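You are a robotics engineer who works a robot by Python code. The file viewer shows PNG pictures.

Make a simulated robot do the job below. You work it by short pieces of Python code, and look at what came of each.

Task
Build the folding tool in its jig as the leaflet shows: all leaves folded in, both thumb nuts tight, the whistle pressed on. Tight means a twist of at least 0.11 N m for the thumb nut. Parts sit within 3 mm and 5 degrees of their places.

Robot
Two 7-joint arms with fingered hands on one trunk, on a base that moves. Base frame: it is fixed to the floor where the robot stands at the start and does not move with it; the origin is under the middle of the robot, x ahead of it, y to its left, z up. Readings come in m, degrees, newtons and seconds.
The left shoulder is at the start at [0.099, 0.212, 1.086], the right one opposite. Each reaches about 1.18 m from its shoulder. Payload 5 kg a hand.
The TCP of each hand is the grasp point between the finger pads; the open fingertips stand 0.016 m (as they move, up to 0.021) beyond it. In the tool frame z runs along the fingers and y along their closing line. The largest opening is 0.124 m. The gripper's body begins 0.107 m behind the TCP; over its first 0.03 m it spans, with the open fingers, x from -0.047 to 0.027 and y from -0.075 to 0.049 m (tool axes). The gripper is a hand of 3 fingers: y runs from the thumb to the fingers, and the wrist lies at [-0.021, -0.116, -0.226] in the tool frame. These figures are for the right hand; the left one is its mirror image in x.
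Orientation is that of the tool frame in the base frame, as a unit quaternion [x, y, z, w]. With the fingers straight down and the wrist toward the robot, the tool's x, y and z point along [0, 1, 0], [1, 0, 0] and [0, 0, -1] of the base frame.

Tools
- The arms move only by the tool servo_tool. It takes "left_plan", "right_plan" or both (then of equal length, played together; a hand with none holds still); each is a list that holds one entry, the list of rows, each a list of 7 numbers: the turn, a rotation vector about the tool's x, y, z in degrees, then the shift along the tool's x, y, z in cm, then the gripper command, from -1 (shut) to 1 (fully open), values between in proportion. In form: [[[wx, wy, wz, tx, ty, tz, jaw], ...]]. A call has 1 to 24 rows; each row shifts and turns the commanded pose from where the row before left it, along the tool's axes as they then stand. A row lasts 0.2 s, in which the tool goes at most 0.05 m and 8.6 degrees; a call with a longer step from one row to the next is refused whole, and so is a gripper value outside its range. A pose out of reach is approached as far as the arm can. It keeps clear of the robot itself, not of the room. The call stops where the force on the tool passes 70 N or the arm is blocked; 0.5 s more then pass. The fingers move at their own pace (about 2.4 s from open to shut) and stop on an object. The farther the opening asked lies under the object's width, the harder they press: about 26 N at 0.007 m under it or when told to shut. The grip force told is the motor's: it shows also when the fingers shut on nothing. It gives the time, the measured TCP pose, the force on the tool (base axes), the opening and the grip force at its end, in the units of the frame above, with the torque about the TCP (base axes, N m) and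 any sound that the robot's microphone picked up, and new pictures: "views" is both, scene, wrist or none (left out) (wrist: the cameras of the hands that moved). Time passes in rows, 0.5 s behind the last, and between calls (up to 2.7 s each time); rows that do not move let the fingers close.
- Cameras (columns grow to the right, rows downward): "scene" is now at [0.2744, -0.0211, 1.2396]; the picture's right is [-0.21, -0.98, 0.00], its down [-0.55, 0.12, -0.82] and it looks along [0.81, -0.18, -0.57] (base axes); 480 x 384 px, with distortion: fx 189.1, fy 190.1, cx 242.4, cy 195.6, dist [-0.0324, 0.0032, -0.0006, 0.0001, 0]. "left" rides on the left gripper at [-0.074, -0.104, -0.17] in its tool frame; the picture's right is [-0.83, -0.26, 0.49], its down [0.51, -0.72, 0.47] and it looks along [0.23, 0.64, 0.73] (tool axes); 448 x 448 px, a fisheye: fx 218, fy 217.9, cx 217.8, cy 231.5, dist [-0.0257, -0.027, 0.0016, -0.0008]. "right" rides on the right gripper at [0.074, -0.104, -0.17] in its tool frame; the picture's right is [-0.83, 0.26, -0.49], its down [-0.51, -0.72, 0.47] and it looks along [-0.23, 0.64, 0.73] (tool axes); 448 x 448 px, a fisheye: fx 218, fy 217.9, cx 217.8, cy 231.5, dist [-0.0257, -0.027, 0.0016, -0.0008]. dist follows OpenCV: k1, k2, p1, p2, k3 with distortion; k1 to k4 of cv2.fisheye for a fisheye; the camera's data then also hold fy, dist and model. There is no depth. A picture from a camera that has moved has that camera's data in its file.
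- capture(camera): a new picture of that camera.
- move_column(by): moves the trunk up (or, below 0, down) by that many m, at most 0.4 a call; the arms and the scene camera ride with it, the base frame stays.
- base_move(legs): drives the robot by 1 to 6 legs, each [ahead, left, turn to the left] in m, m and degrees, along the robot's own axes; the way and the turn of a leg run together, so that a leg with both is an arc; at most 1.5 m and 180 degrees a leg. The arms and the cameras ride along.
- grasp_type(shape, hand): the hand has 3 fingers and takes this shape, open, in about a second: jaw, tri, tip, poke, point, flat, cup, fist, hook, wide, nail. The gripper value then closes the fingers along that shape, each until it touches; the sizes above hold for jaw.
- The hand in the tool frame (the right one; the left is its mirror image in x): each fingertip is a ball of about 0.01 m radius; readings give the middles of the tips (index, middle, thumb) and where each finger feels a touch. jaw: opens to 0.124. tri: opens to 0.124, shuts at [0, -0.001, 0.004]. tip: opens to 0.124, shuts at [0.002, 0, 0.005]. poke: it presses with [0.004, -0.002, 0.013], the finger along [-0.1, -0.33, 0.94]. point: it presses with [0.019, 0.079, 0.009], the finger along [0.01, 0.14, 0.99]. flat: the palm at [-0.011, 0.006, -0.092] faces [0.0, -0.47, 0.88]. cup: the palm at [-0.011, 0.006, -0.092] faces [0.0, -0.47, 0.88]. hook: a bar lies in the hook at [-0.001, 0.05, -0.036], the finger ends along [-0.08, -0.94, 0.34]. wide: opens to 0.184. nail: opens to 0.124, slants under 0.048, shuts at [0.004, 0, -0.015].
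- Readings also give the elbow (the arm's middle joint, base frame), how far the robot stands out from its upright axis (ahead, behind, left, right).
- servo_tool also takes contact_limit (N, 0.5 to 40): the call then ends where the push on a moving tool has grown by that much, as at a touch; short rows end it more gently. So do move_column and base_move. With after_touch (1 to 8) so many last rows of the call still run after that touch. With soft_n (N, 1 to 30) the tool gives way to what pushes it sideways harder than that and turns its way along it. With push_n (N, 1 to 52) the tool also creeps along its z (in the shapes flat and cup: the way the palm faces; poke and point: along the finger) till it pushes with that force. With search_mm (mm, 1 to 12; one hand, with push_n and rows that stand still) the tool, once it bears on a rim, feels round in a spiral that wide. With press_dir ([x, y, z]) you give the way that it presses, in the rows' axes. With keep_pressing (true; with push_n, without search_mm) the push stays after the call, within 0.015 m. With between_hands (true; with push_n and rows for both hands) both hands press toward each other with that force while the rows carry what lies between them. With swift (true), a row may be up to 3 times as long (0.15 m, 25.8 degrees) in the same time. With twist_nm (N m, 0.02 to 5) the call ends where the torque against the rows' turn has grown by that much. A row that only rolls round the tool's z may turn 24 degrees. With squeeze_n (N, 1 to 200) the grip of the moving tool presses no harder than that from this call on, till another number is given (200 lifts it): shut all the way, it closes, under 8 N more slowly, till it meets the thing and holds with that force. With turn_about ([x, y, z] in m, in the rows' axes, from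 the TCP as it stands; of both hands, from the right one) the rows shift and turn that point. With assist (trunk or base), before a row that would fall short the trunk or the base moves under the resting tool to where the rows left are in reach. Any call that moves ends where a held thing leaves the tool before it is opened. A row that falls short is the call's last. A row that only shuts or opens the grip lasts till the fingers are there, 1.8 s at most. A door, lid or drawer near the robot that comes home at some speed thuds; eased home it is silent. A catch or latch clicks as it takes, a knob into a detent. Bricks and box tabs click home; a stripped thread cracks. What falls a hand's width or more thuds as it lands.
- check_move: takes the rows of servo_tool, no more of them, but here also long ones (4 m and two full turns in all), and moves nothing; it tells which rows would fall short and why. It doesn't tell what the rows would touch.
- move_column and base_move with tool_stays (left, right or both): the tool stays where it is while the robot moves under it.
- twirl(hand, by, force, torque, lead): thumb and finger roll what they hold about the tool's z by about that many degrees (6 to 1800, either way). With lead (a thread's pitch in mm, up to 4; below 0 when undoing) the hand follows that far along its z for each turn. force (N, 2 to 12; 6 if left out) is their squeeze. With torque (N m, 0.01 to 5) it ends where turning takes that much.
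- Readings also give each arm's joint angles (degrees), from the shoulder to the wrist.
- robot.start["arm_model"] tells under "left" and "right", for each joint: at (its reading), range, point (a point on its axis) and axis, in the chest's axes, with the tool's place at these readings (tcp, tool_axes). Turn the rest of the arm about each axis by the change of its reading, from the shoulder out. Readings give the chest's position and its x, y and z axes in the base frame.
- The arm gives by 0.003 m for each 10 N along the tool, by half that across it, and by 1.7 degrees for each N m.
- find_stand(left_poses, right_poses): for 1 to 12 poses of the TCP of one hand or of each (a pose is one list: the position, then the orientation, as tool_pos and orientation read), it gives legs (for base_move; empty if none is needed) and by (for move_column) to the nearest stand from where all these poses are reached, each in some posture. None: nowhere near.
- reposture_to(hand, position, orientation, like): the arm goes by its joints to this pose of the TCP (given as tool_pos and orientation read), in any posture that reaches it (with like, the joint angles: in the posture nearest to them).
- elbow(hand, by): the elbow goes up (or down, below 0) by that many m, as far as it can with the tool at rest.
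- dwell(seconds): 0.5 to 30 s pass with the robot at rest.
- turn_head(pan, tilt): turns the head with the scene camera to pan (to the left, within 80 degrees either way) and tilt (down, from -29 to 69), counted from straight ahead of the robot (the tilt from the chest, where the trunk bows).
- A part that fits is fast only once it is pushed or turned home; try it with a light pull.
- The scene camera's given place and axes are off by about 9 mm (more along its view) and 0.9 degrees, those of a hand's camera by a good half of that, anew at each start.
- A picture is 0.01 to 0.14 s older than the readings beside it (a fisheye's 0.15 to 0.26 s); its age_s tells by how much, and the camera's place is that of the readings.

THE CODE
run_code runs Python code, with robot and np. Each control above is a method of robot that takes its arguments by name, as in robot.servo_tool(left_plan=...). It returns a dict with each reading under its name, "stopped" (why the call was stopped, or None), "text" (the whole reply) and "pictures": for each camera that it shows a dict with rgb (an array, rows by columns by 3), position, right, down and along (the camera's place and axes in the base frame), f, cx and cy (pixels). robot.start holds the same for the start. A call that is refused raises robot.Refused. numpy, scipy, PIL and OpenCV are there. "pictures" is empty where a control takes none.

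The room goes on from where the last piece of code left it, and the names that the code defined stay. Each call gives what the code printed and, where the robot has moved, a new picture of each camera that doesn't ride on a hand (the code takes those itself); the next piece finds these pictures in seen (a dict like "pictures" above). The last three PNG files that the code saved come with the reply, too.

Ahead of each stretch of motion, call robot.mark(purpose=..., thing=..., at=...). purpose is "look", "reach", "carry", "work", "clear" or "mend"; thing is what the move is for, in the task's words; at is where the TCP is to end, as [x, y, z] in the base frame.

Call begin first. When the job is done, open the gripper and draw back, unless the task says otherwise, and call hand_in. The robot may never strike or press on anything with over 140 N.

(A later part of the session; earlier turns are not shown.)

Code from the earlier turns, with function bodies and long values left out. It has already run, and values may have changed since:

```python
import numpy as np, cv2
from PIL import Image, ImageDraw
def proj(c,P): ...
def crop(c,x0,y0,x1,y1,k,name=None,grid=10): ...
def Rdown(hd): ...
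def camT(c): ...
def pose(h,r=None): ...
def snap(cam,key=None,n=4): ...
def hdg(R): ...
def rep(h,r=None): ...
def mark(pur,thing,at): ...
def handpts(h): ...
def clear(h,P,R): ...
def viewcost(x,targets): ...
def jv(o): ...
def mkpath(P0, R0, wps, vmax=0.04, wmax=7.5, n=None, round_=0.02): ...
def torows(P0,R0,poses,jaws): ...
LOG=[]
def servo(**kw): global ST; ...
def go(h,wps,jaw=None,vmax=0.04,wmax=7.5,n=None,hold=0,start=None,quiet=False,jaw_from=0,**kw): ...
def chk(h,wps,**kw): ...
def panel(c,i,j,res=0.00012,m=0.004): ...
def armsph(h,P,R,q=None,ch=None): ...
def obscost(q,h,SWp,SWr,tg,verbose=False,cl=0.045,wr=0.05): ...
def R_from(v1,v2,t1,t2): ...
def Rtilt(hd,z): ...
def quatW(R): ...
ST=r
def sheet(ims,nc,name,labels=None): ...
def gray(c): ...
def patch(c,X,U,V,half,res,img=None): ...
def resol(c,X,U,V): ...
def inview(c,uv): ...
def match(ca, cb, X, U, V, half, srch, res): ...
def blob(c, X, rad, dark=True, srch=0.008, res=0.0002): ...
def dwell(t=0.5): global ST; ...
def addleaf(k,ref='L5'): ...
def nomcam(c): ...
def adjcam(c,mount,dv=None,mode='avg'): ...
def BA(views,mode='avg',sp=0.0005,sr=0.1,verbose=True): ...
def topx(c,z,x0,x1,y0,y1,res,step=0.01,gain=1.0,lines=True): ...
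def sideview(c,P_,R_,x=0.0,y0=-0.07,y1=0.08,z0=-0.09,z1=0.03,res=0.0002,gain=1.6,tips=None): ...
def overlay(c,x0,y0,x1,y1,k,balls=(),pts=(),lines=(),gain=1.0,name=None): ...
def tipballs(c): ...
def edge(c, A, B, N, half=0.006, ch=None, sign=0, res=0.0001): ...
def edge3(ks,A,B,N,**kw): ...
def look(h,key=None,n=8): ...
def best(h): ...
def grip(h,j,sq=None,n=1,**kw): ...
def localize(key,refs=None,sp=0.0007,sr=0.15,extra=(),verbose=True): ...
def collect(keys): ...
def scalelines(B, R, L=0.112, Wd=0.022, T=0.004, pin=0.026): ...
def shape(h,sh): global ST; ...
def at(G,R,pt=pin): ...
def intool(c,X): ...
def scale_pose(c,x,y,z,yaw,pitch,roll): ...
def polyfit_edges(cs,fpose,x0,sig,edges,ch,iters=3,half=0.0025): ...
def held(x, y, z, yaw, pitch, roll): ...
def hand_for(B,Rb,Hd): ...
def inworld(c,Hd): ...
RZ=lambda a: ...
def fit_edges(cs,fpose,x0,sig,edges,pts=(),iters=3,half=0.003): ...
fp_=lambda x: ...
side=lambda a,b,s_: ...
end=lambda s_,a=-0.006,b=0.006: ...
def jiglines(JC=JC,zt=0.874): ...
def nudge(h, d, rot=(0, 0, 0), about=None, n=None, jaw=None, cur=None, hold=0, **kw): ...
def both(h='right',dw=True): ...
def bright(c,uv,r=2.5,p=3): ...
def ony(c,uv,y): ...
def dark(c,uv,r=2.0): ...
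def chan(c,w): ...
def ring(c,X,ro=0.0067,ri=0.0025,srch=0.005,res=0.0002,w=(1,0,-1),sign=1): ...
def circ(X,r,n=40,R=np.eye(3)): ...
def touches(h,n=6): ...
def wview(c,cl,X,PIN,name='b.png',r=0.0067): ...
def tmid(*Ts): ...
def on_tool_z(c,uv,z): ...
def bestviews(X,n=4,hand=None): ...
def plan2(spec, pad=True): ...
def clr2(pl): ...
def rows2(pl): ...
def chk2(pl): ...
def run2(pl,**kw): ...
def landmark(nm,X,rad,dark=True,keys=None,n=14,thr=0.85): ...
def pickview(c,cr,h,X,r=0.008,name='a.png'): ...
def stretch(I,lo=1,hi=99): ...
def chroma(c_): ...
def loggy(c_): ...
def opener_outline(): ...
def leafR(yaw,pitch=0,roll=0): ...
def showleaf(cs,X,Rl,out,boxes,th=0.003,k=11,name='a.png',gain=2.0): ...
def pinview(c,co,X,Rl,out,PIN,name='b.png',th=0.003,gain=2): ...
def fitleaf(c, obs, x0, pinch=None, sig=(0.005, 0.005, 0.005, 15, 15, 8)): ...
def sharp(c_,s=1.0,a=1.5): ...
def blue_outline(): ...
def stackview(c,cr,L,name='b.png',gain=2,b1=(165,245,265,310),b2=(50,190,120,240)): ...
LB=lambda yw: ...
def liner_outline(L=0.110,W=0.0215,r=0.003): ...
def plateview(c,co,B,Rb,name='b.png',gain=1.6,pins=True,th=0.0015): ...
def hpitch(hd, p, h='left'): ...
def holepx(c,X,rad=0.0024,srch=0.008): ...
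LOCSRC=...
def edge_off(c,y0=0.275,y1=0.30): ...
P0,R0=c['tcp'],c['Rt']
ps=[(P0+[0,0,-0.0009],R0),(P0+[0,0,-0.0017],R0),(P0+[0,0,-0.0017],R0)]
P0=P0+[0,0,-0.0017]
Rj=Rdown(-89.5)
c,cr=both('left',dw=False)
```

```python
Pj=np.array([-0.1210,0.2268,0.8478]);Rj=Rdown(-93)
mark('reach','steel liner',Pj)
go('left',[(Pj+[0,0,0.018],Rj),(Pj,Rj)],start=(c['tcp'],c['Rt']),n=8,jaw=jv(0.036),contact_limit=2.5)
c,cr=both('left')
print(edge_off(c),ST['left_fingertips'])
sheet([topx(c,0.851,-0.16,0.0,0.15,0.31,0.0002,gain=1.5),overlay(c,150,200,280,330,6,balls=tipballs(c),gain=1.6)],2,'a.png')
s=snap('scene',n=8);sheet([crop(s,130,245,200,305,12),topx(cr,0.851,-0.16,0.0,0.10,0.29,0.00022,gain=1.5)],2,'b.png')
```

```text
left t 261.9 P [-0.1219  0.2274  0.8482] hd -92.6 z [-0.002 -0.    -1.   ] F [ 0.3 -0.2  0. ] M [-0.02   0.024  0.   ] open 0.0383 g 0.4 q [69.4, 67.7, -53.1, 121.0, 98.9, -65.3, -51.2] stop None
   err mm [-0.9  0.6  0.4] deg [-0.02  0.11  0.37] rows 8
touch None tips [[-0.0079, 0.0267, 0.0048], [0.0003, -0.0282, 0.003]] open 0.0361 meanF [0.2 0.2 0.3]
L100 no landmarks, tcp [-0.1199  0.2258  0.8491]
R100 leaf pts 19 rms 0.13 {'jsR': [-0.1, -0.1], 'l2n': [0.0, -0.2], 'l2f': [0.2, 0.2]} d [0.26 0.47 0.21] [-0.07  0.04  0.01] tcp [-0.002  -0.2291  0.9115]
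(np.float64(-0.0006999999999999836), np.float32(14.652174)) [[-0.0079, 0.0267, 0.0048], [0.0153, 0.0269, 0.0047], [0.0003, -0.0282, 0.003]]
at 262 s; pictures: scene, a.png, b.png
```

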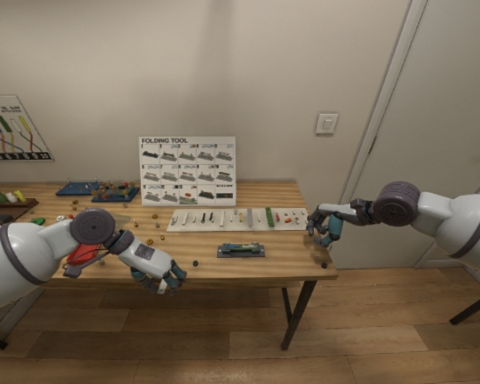

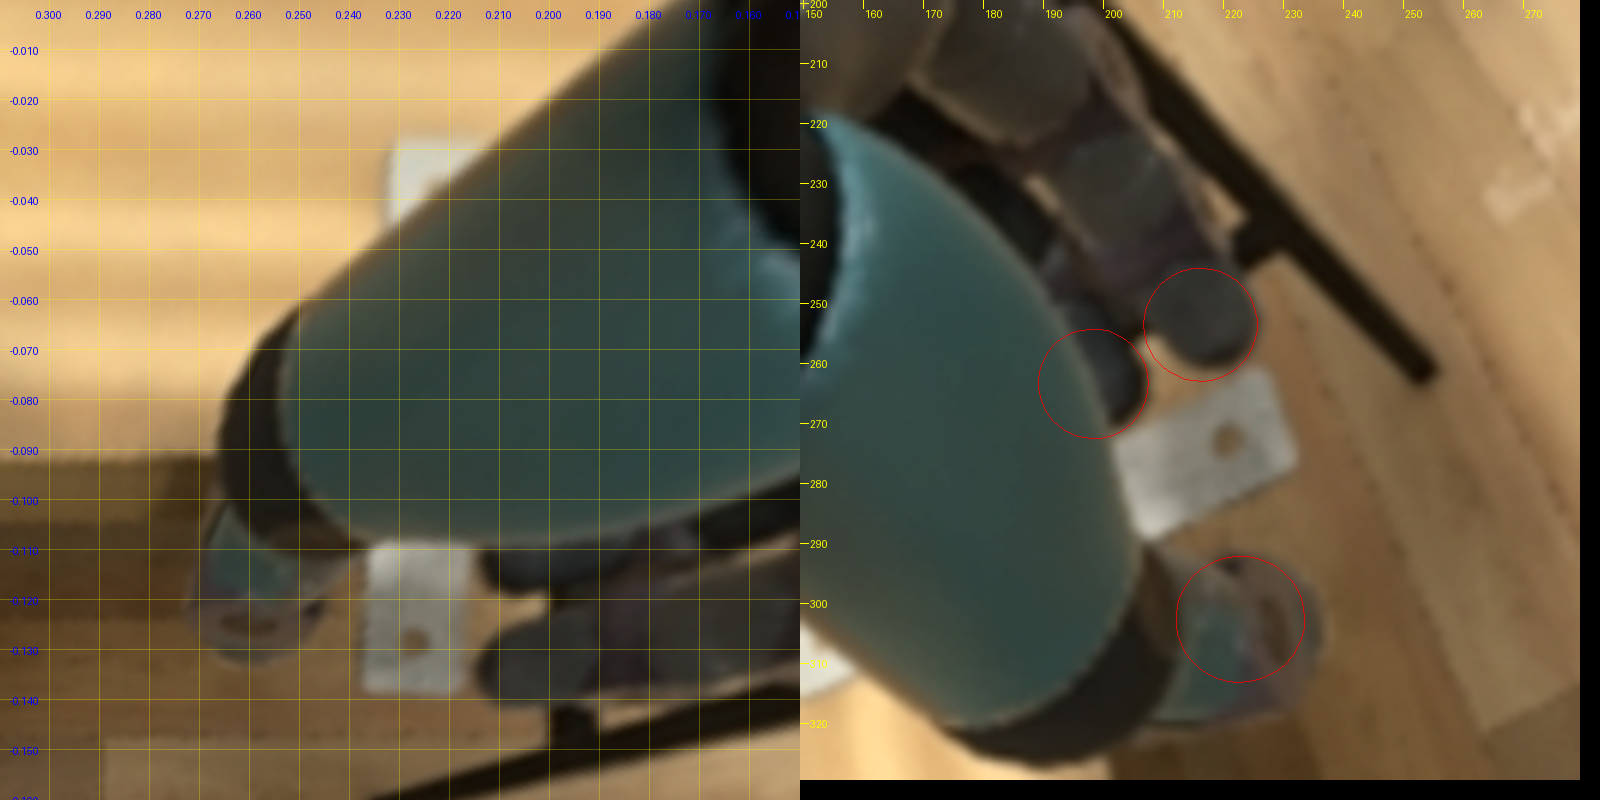

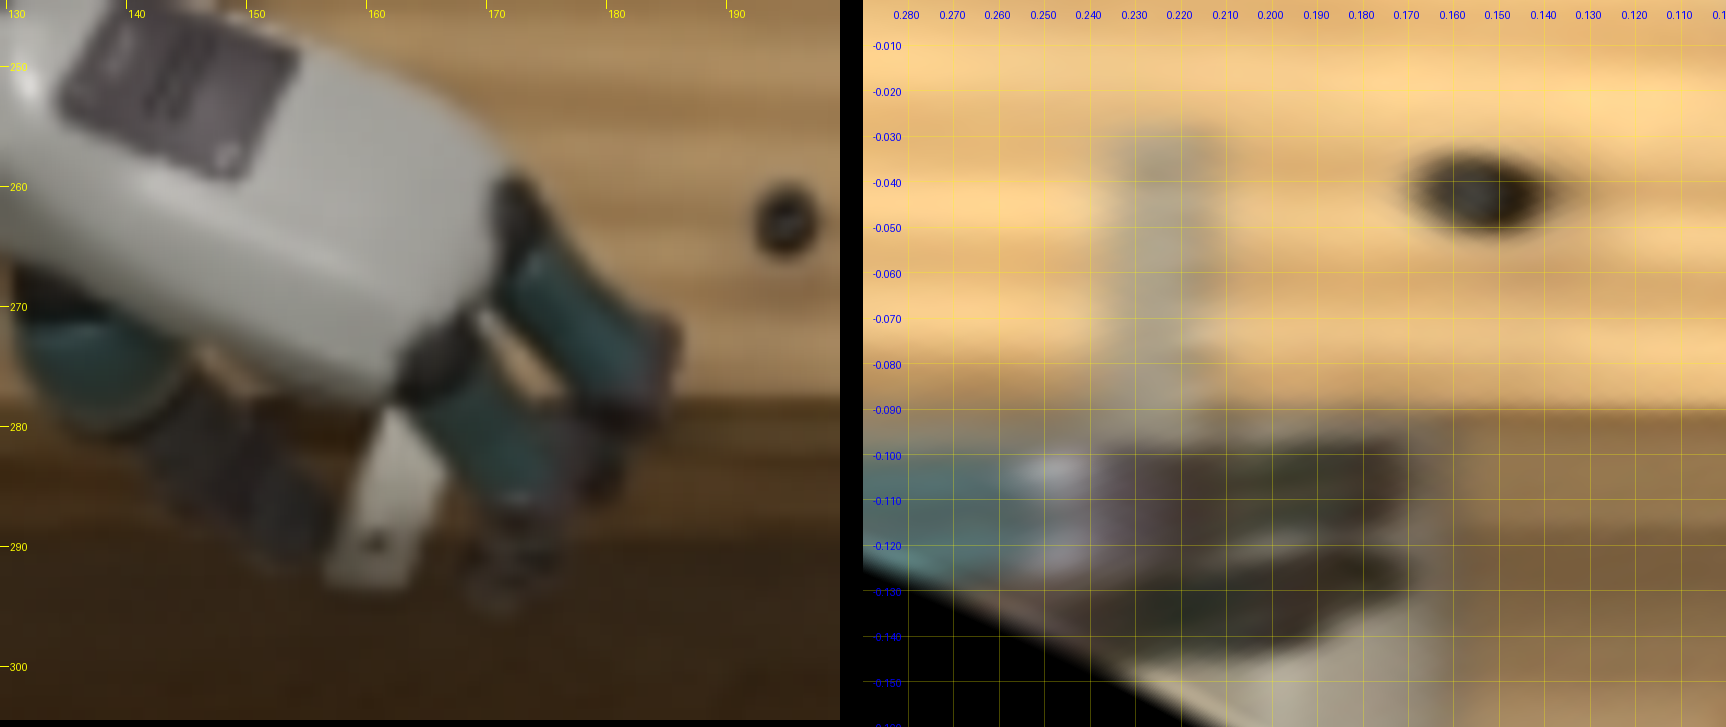

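```python
nudge('left',[0,0,-0.0012],n=1)
grip('left',-1,7);print(ST['left_fingertips'])
c,cr=both('left');print(ST['left_fingertips'])
sheet([topx(c,0.851,-0.16,0.0,0.15,0.31,0.0002,gain=1.5),overlay(c,130,200,280,330,6,gain=1.6)],2,'a.png')
s=snap('scene',n=8);sheet([crop(s,130,245,200,305,12),topx(cr,0.851,-0.16,0.0,0.10,0.29,0.00022,gain=1.5)],2,'b.png')
```

```text
left t 262.8 P [-0.1216  0.2271  0.8471] hd -92.6 z [-0.002 -0.    -1.   ] F [0.5 0.1 0. ] M [-0.022  0.002  0.   ] open 0.0362 g 0.1 q [69.3, 67.7, -53.1, 121.0, 98.8, -65.3, -51.3] stop None
left t 264.5 P [-0.1216  0.2271  0.8471] hd -92.6 z [-0.002 -0.    -1.   ] F [ 0.2 -1.1 -0.8] M [-0.009 -0.004 -0.01 ] open 0.0077 g 7.1 q [69.3, 67.7, -53.1, 121.0, 98.8, -65.3, -51.3] stop None
   tips [[-0.0094, 0.0095, 0.0039], [0.0148, 0.0091, 0.0044], [0.0005, -0.0163, 0.0029]] ['left_touch: [[-0.0091, 0.0104, -0.0134], -, [0.0001, -0.0085, -0.0044]]']
[[-0.0094, 0.0095, 0.0039], [0.0148, 0.0091, 0.0044], [0.0005, -0.0163, 0.0029]]
touch None tips [[-0.0082, 0.0055, 0.003], [-0.0005, -0.01, 0.0022]] open 0.0054 meanF [ 0.1  0.5 -0.1]
L101 no landmarks, tcp [-0.1199  0.2265  0.8474]
R101 leaf pts 19 rms 0.12 {'jsR': [-0.1, -0.1], 'l2n': [0.0, -0.2], 'l2f': [0.2, 0.2]} d [0.24 0.47 0.2 ] [-0.07  0.04  0.01] tcp [-0.0019 -0.2291  0.9115]
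[[-0.0082, 0.0055, 0.003], [0.0152, 0.0069, 0.004], [-0.0005, -0.01, 0.0022]]
at 265 s; pictures: scene, a.png, b.png
```

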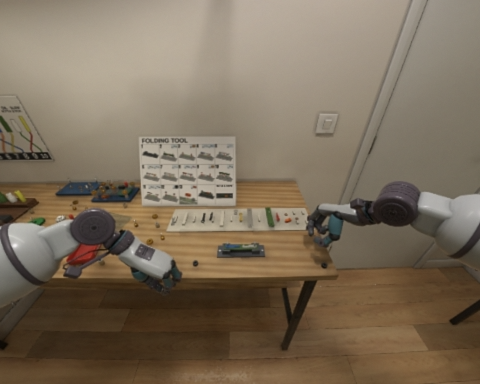

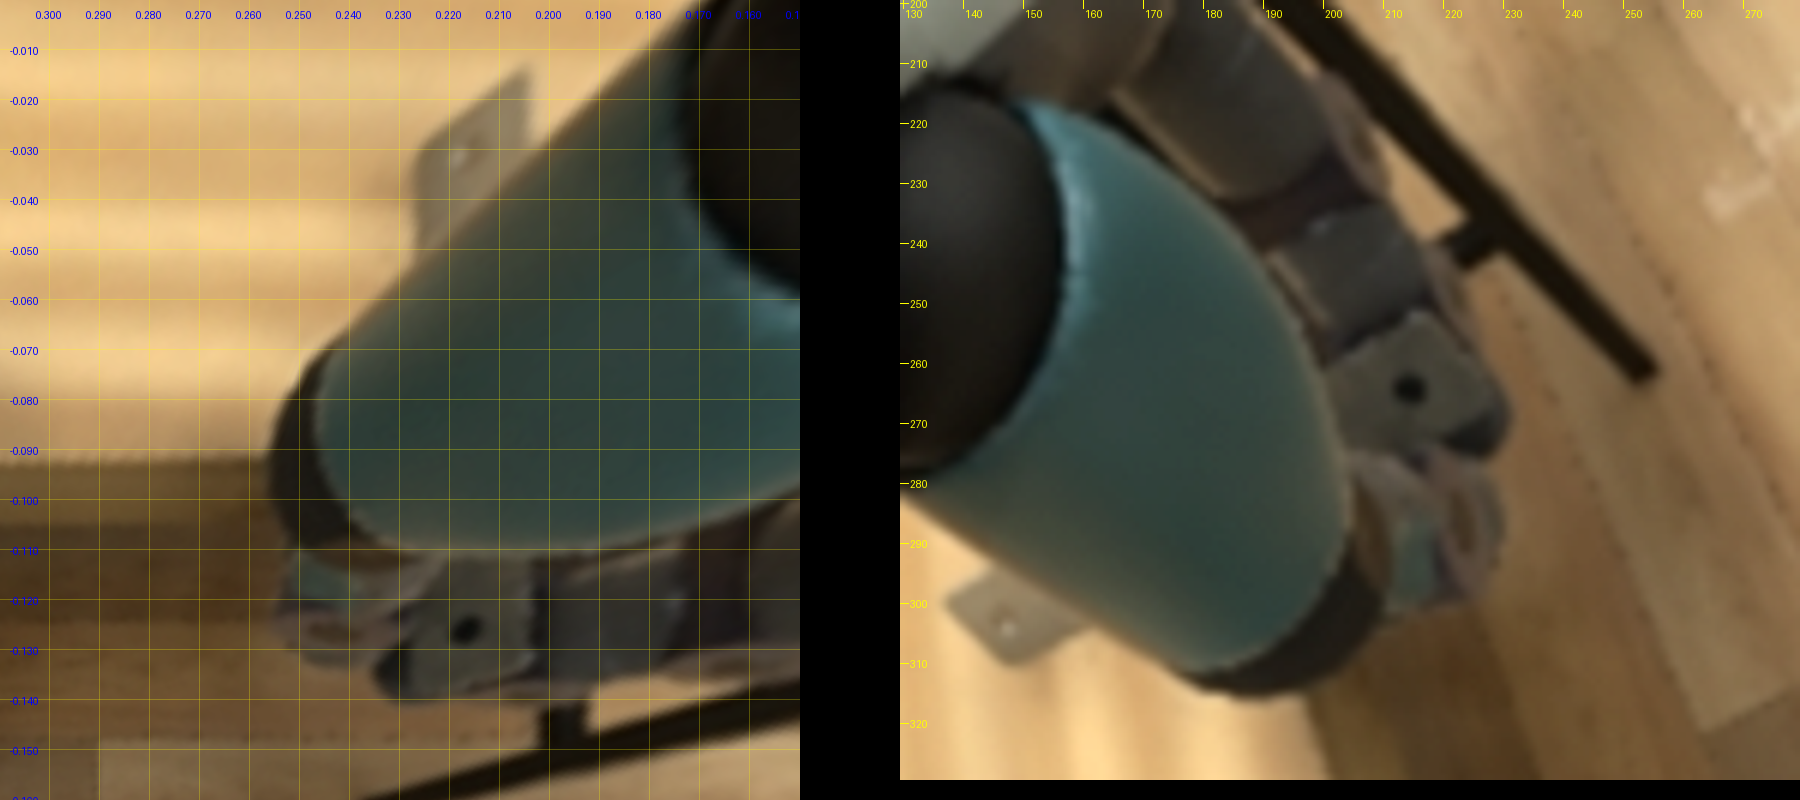

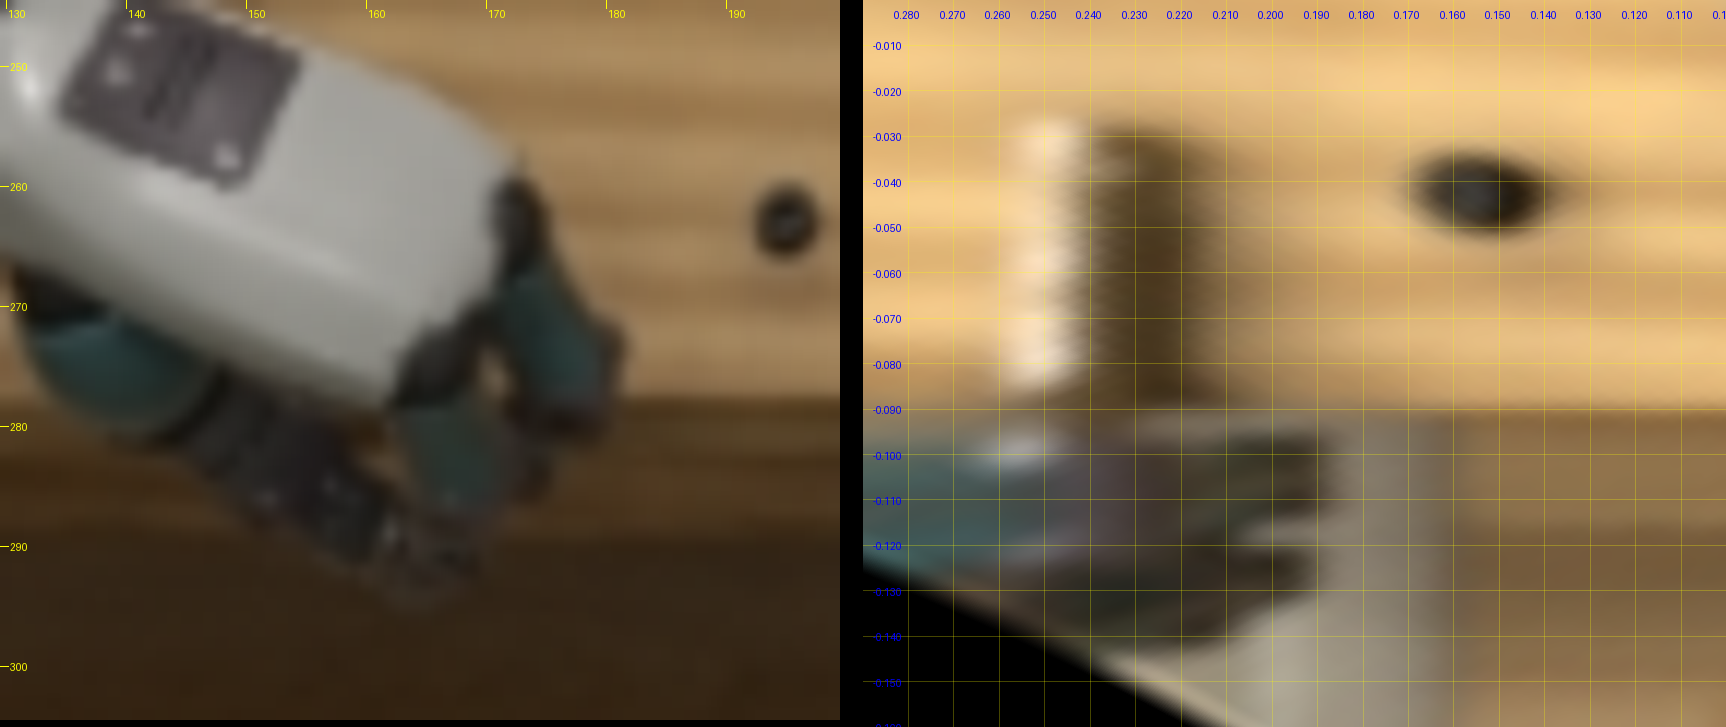

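```python
import inspect
c,cr=both('left',dw=False)
cs=snap('scene')
print(ST['text'])
print(type(cs))
u=proj(c,np.array([-0.09,0.2265,0.853]));print(u)
Image.fromarray(c['rgb']).resize((896,896),Image.BICUBIC).save('a.png')
crop(c,int(u[0])-90,int(u[1])-80,int(u[0])+90,int(u[1])+80,6,'b.png')
u=proj(cr,np.array([-0.09,0.2265,0.853]));print(u)
crop(cr,max(0,int(u[0])-50),int(u[1])-50,int(u[0])+50,int(u[1])+50,9,'c.png')
```

```text
touch None tips [[-0.0082, 0.0055, 0.003], [-0.0005, -0.01, 0.0022]] open 0.0054 meanF [ 0.1  0.5 -0.1]
L102 no landmarks, tcp [-0.1199  0.2265  0.8474]
R102 leaf pts 19 rms 0.12 {'jsR': [-0.1, -0.1], 'l2n': [0.0, -0.2], 'l2f': [0.2, 0.2]} d [0.23 0.47 0.19] [-0.07  0.04  0.01] tcp [-0.0019 -0.2291  0.9115]
t: 265.0
left_tool_pos: [0.6001, 0.2759, 0.8471]
left_orientation: [0.978, -0.209, -0.001, 0.0]
left_contact_force: [-0.2, -0.1, -0.9]
left_mean force: [0.24, 0.46, -0.12]
left_ft_torque: [-0.04, -0.02, 0.0]
left_opening: 0.0054
left_gripper_force: 0.1
left_shape: jaw
left_fingertips: [[-0.0082, 0.0055, 0.003], [0.0152, 0.0069, 0.004], [-0.0005, -0.01, 0.0022]]
left_joint angles: [69.3, 67.7, -53.1, 121.0, 98.8, -65.3, -51.3]
left_elbow: [0.4771, 0.7726, 1.0808]
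right_tool_pos: [0.544, -0.1927, 0.912]
right_orientation: [0.773, 0.59, 0.143, -0.181]
right_contact_force: [-0.2, -0.4, -0.3]
right_mean force: [0.14, -0.2, 0.05]
right_ft_torque: [0.0, -0.02, 0.02]
right_opening: 0.0126
right_gripper_force: 0.0
right_shape: nail
right_fingertips: [[0.0049, 0.0174, -0.0134], [-0.0113, -0.0037, -0.057], [0.0023, -0.0176, -0.016]]
right_joint angles: [87.8, 71.5, -68.9, 119.5, 74.2, -49.3, 50.3]
right_elbow: [0.0085, -0.438, 1.1436]
trunk travel left (down, up): [-0.42, 0.143]
robot x, y, heading: [0.0301, 0.2585, -21.5]
stands out: [0.721, 0.264, 0.735, 0.742]
chest position: [0.0823, 0.2368, 1.2333]
chest axes: [[0.8187, -0.3237, -0.4744], [0.3677, 0.93, 0.0], [0.4411, -0.1744, 0.8803]]
head pan, tilt: [-0.1, 36.0]
<class 'dict'>
[186.9316 288.5109]
[ 11.6647 223.5705]
at 265 s; pictures: a.png, b.png, c.png
```

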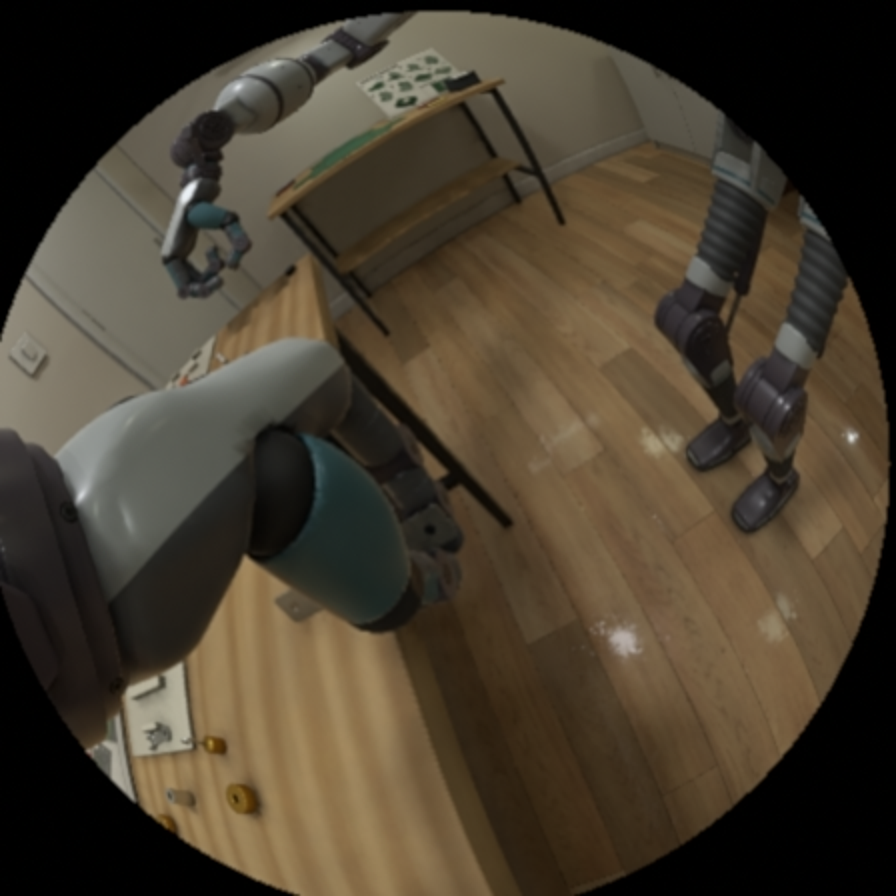

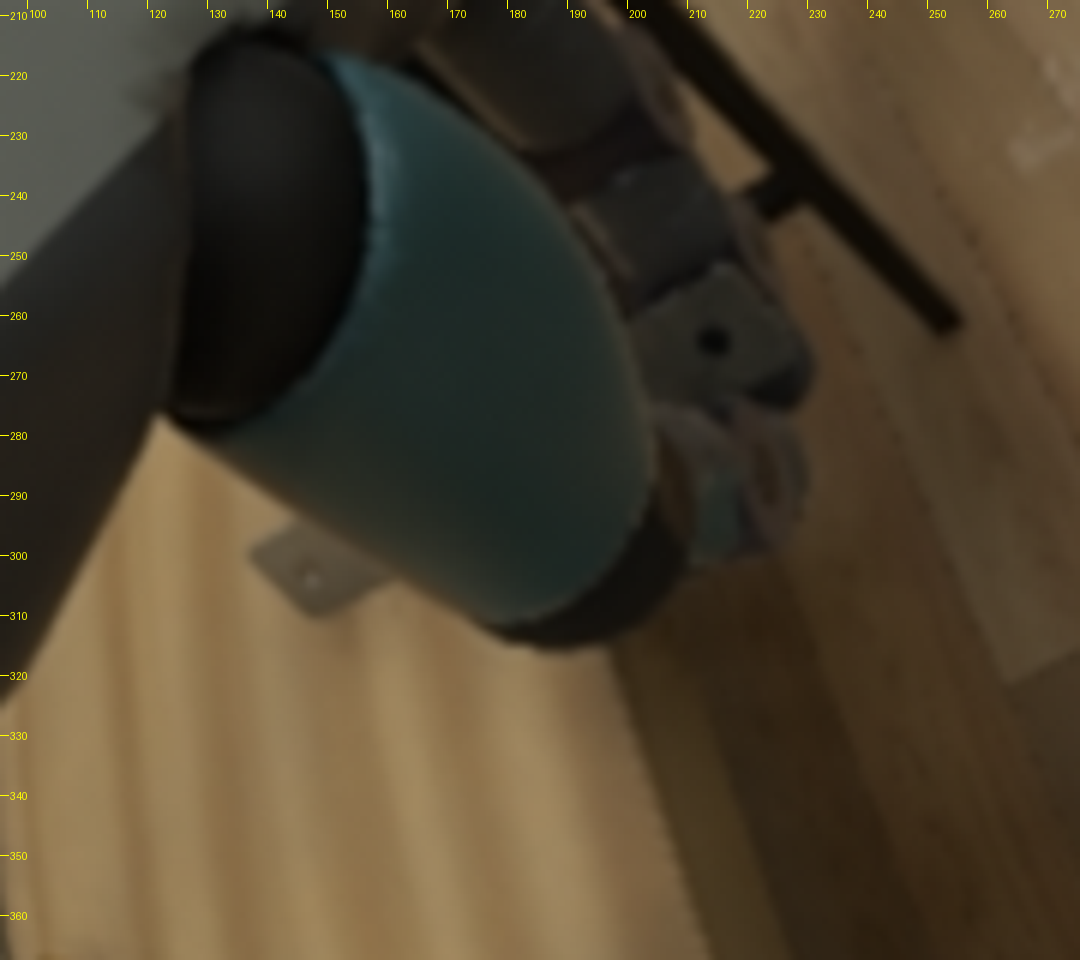

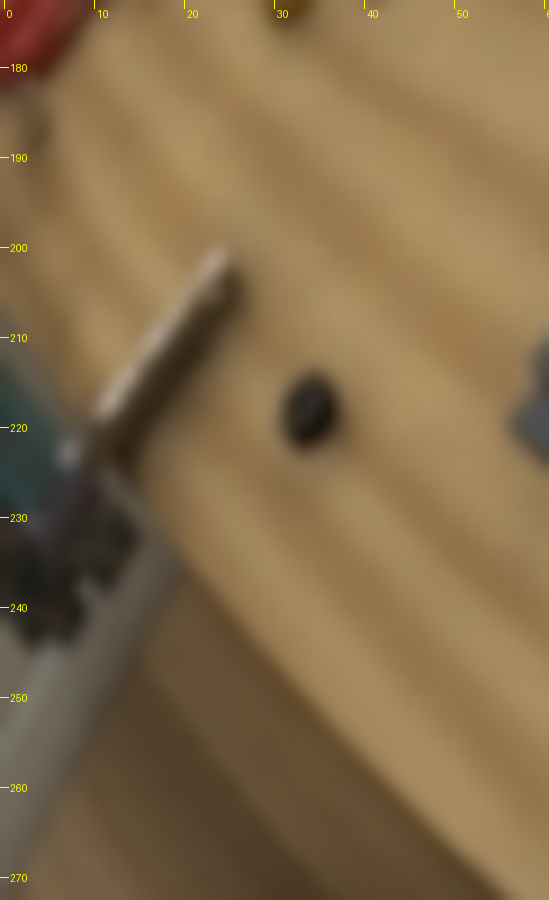

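```python
r=robot.capture(camera='left');print({k:v for k,v in r.items() if k!='pictures'})
import time
print(len(LOG))
for i,(kw,r) in enumerate(LOG):
    if r['t']>185 and 'left_plan' in kw:
        P_,R_=pose('left',r)
        rows=kw['left_plan'][0]
        print(i,r['t'],len(rows),'j%.2f'%rows[-1][6],{k:v for k,v in kw.items() if 'plan' not in k},P_.round(4),'hd%.0f'%hdg(R_),R_[:,2].round(2),'op',r['left_opening'],'g',r['left_gripper_force'],r['left_shape'],r.get('left_touch'),r['left_fingertips'][::2],r['stopped'])
```

```text
8], [-0.0045, -0.0132, -0.0164]] None
82 193.0 4 j-1.00 {'squeeze_n': 8} [ 0.0043 -0.027   0.8981] hd-0 [ 0.    0.01 -1.  ] op 0.0037 g 7.8 nail [[0.0006, 0.0036, -0.0068], None, [0.0014, -0.0062, -0.0059]] [[-0.0061, 0.0113, -0.015], [-0.0028, -0.0142, -0.0167]] None
83 194.3 2 j-1.00 {} [ 0.0053 -0.0287  0.8987] hd2 [-0.    0.01 -1.  ] op 0.0037 g 8.5 nail [[-0.0015, 0.0041, -0.0072], None, [0.0017, -0.0058, -0.0055]] [[-0.0061, 0.0113, -0.015], [-0.0028, -0.0142, -0.0167]] None
84 195.2 2 j-1.00 {} [ 0.0068 -0.0287  0.8994] hd2 [-0.    0.01 -1.  ] op 0.0037 g 7.7 nail [[0.0001, 0.003, -0.007], None, [0.0011, -0.0069, -0.0065]] [[-0.0061, 0.0113, -0.015], [-0.0028, -0.0142, -0.0167]] None
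85 197.6 8 j-1.00 {'contact_limit': 2.2} [ 0.0053 -0.0265  0.8923] hd2 [-0.    0.01 -1.  ] op 0.0028 g 7.7 nail [[-0.0001, 0.0051, -0.0068], None, [0.0021, -0.0046, -0.0061]] [[-0.0055, 0.012, -0.0142], [-0.0035, -0.0129, -0.0164]] None
86 200.4 10 j-1.00 {'contact_limit': 2.2} [ 0.0053 -0.0273  0.8725] hd2 [-0.    0.01 -1.  ] op 0.0028 g 8.0 nail [[0.0, 0.0034, -0.0067], None, [0.002, -0.0057, -0.0062]] [[-0.0055, 0.012, -0.0142], [-0.0035, -0.0129, -0.0164]] None
87 202.2 1 j-0.79 {} [ 0.0054 -0.0273  0.8727] hd2 [-0.    0.01 -1.  ] op 0.0125 g 0.0 nail None [[-0.0062, 0.0165, -0.0144], [-0.0039, -0.0181, -0.0161]] None
88 204.7 6 j-0.79 {'contact_limit': 2.5} [0.0077 0.0074 0.8713] hd2 [-0.    0.01 -1.  ] op 0.0126 g 0.0 nail None [[-0.0062, 0.0165, -0.0144], [-0.0039, -0.0181, -0.0161]] None
89 206.1 4 j-0.79 {} [0.0118 0.0074 0.871 ] hd2 [-0.    0.01 -1.  ] op 0.0126 g 0.1 nail None [[-0.0062, 0.0165, -0.0144], [-0.0039, -0.0181, -0.0161]] None
90 207.5 3 j-0.79 {} [0.0054 0.0075 0.8707] hd2 [-0.    0.01 -1.  ] op 0.0128 g 0.0 nail None [[-0.0062, 0.0165, -0.0144], [-0.0039, -0.0181, -0.0161]] None
91 211.7 16 j-0.63 {} [0.1629 0.2247 0.8702] hd-90 [ 0. -0. -1.] op 0.0215 g 0.0 nail None [[-0.0045, 0.0219, -0.0134], [-0.0031, -0.0234, -0.0166]] None
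92 213.5 5 j-0.63 {'contact_limit': 2.5} [0.1627 0.2219 0.8568] hd-90 [ 0. -0. -1.] op 0.0215 g 0.1 nail None [[-0.0045, 0.0219, -0.0134], [-0.0031, -0.0234, -0.0166]] None
93 214.8 1 j-1.00 {'squeeze_n': 6} [0.1628 0.2219 0.8573] hd-90 [ 0. -0. -1.] op 0.011 g 5.3 nail [[-0.0028, 0.008, -0.0072], None, [-0.006, -0.0127, -0.0074]] [[-0.0047, 0.0149, -0.0137], [-0.0034, -0.0181, -0.0167]] None
94 215.8 3 j-1.00 {} [0.1626 0.2241 0.8722] hd-90 [ 0. -0. -1.] op 0.0106 g 4.9 nail [[-0.003, 0.0074, -0.0085], None, [-0.0064, -0.0124, -0.0074]] [[-0.0047, 0.0149, -0.0137], [-0.0023, -0.0189, -0.0158]] None
95 217.6 16 j-1.00 {'squeeze_n': 8} [0.1457 0.1998 0.9061] hd-81 [ 0.  0. -1.] op 0.0 g 1.4 nail None [[-0.0059, 0.007, -0.0135], [-0.0036, -0.0109, -0.0164]] stopped in row 5 (left hand): the held thing left the tool; the commanded pose is now the measured one
96 219.8 6 j-0.63 {} [0.1079 0.199  0.8588] hd-88 [ 0.   -0.01 -1.  ] op 0.0225 g 0.1 nail None [[-0.005, 0.0229, -0.0158], [-0.0026, -0.023, -0.0161]] None
97 221.3 3 j-0.63 {} [0.1105 0.1996 0.8535] hd-88 [ 0.   -0.01 -1.  ] op 0.0225 g 0.2 nail None [[-0.005, 0.0229, -0.0158], [-0.0026, -0.023, -0.0161]] None
98 222.3 4 j-0.63 {'push_n': 3} [0.1096 0.2003 0.8498] hd-88 [ 0.   -0.01 -1.  ] op 0.023 g 0.1 nail [[-0.0104, 0.0152, -0.0048], None, [0.0009, -0.017, -0.0048]] [[-0.0051, 0.0213, -0.0144], [-0.0026, -0.023, -0.0161]] None
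99 223.0 1 j-1.00 {'push_n': 3, 'squeeze_n': 4} [0.1087 0.1999 0.8512] hd-88 [ 0.   -0.01 -1.  ] op 0.0138 g 4.4 nail [[-0.0054, 0.0104, -0.0047], None, [0.0018, -0.0098, -0.0059]] [[-0.006, 0.0175, -0.0142], [-0.0029, -0.0183, -0.0164]] None
100 225.8 12 j-1.00 {} [0.0238 0.1976 0.8455] hd-88 [ 0.01 -0.01 -1.  ] op 0.0137 g 4.5 nail [[0.0005, 0.0091, -0.0056], None, [0.0014, -0.0115, -0.0063]] [[-0.0048, 0.016, -0.0143], [-0.0026, -0.0185, -0.0167]] None
101 227.8 1 j-0.63 {} [0.0238 0.1976 0.8453] hd-88 [ 0.   -0.01 -1.  ] op 0.0228 g 0.1 nail None [[-0.0044, 0.0212, -0.0147], [-0.0031, -0.0216, -0.0164]] None
102 229.9 5 j-0.63 {'contact_limit': 2.5} [0.0667 0.1968 0.847 ] hd-89 [ 0.05 -0.   -1.  ] op 0.0231 g 0.0 nail None [[-0.0044, 0.0212, -0.0147], [-0.0031, -0.0216, -0.0164]] None
103 231.7 1 j-1.00 {'squeeze_n': 3.5} [0.0662 0.1971 0.8471] hd-89 [ 0.05 -0.   -1.  ] op 0.0115 g 3.2 nail [[0.0006, 0.0083, -0.0072], None, [-0.0067, -0.0121, -0.0072]] [[-0.0051, 0.015, -0.0145], [-0.0032, -0.0181, -0.0162]] None
104 233.0 3 j-1.00 {} [0.0659 0.1989 0.8572] hd-89 [ 0.05 -0.   -1.  ] op 0.0 g 0.0 nail None [[-0.0069, 0.0081, -0.014], [-0.0026, -0.0116, -0.017]] stopped in row 3 (left hand): the held thing left the tool; the commanded pose is now the measured one
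105 235.1 6 j-0.63 {} [0.0625 0.1983 0.8537] hd-88 [-0.35 -0.02 -0.94] op 0.0232 g 0.1 nail None [[-0.0054, 0.0221, -0.0138], [-0.003, -0.0235, -0.0157]] None
106 236.5 3 j-0.63 {'contact_limit': 2.5} [0.0633 0.1992 0.8468] hd-88 [-0.34 -0.01 -0.94] op 0.0232 g 0.0 nail None [[-0.0054, 0.0221, -0.0138], [-0.003, -0.0235, -0.0157]] None
107 237.8 1 j-1.00 {'squeeze_n': 4.5} [0.0633 0.199  0.8468] hd-88 [-0.34 -0.01 -0.94] op 0.0094 g 4.6 nail [[-0.0038, 0.0085, -0.0047], None, [-0.0034, -0.0125, -0.0061]] [[-0.0056, 0.0139, -0.0137], [-0.0031, -0.0187, -0.0164]] None
108 239.5 5 j-1.00 {} [0.0633 0.1998 0.856 ] hd-88 [-0.34 -0.01 -0.94] op 0.0093 g 3.7 nail [[-0.0049, 0.0071, -0.0061], None, [-0.003, -0.0122, -0.0062]] [[-0.0052, 0.0138, -0.0127], [-0.0031, -0.0187, -0.0164]] None
109 243.7 5 j-1.00 {} [0.0601 0.1995 0.8629] hd-88 [-0.34 -0.01 -0.94] op 0.0001 g 0.1 nail None [[-0.0071, 0.0076, -0.0138], [-0.003, -0.0124, -0.0168]] stopped in row 5 (left hand): the held thing left the tool; the commanded pose is now the measured one
110 245.7 5 j-0.61 {} [0.0202 0.1887 0.8539] hd-87 [ 0. -0. -1.] op 0.0251 g 0.0 nail None [[-0.0042, 0.0211, -0.0149], [-0.0033, -0.0227, -0.0159]] None
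111 247.3 3 j-0.61 {} [0.0209 0.1902 0.8477] hd-87 [-0. -0. -1.] op 0.0251 g 0.1 nail None [[-0.0042, 0.0211, -0.0149], [-0.0033, -0.0227, -0.0159]] None
112 248.3 4 j-0.61 {'push_n': 3} [0.0214 0.1878 0.8448] hd-87 [ 0.   -0.01 -1.  ] op 0.0248 g 0.0 nail [[-0.0102, 0.0165, -0.0054], None, None] [[-0.0042, 0.0211, -0.0149], [-0.0033, -0.0227, -0.0159]] None
113 249.6 1 j-1.00 {'push_n': 3, 'squeeze_n': 4} [0.0212 0.1876 0.8444] hd-87 [-0.   -0.01 -1.  ] op 0.0132 g 4.5 nail [[-0.0043, 0.0086, -0.0058], None, [-0.0029, -0.0119, -0.0068]] [[-0.0057, 0.0149, -0.0152], [-0.0033, -0.0186, -0.0169]] None
114 253.3 16 j-1.00 {} [-0.1195  0.217   0.8453] hd-89 [-0.  0. -1.] op 0.0126 g 3.9 nail [[0.0003, 0.007, -0.0066], None, [-0.0024, -0.0119, -0.0083]] [[-0.0057, 0.0149, -0.0152], [-0.0022, -0.0179, -0.0171]] None
115 254.8 4 j-1.00 {} [-0.124   0.2214  0.846 ] hd-94 [-0. -0. -1.] op 0.0126 g 3.8 nail [[0.0002, 0.0067, -0.0068], None, [-0.0052, -0.0118, -0.0084]] [[-0.0057, 0.0149, -0.0152], [-0.0022, -0.0179, -0.0171]] None
116 256.0 3 j-1.00 {} [-0.1239  0.2225  0.8441] hd-94 [-0.01  0.   -1.  ] op 0.0126 g 4.1 nail [[-0.0001, 0.0064, -0.0074], None, [-0.0066, -0.0117, -0.0073]] [[-0.0057, 0.0149, -0.0152], [-0.0022, -0.0179, -0.0171]] None
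117 257.5 1 j-0.45 {} [-0.1238  0.2224  0.8441] hd-94 [-0.01  0.   -1.  ] op 0.0352 g 0.1 nail None [[-0.0046, 0.0271, -0.0158], [-0.0024, -0.029, -0.0158]] None
118 258.7 5 j-0.45 {} [-0.1205  0.2227  0.8762] hd-90 [ 0.  0. -1.] op 0.0352 g 0.1 nail None [[-0.0046, 0.0271, -0.0158], [-0.0029, -0.0275, -0.0161]] None
119 261.9 8 j-0.42 {'contact_limit': 2.5} [-0.1219  0.2274  0.8482] hd-93 [-0. -0. -1.] op 0.0383 g 0.4 jaw None [[-0.0079, 0.0267, 0.0048], [0.0002, -0.0323, 0.0041]] None
120 262.8 1 j-0.42 {} [-0.1216  0.2271  0.8471] hd-93 [-0. -0. -1.] op 0.0362 g 0.1 jaw None [[-0.0088, 0.0262, 0.0053], [0.0003, -0.0293, 0.0029]] None
121 264.5 1 j-1.00 {'squeeze_n': 7} [-0.1216  0.2271  0.8471] hd-93 [-0. -0. -1.] op 0.0077 g 7.1 jaw [[-0.0091, 0.0104, -0.0134], None, [0.0001, -0.0085, -0.0044]] [[-0.0094, 0.0095, 0.0039], [0.0005, -0.0163, 0.0029]] None
at 265 s; pictures: none, as the robot has not moved
```

```python
r=robot.capture(camera='left');print({k:v for k,v in r.items() if k!='pictures'})
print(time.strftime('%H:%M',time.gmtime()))
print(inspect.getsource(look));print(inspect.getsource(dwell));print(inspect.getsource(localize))
```

```text
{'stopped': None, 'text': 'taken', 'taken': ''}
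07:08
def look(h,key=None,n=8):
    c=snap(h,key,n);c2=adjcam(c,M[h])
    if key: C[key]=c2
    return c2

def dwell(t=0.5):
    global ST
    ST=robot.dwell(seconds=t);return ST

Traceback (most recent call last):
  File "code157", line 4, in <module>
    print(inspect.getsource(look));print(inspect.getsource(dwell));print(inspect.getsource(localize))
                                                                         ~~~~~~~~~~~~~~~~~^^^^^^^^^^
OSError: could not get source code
at 265 s; pictures: none, as the robot has not moved
```

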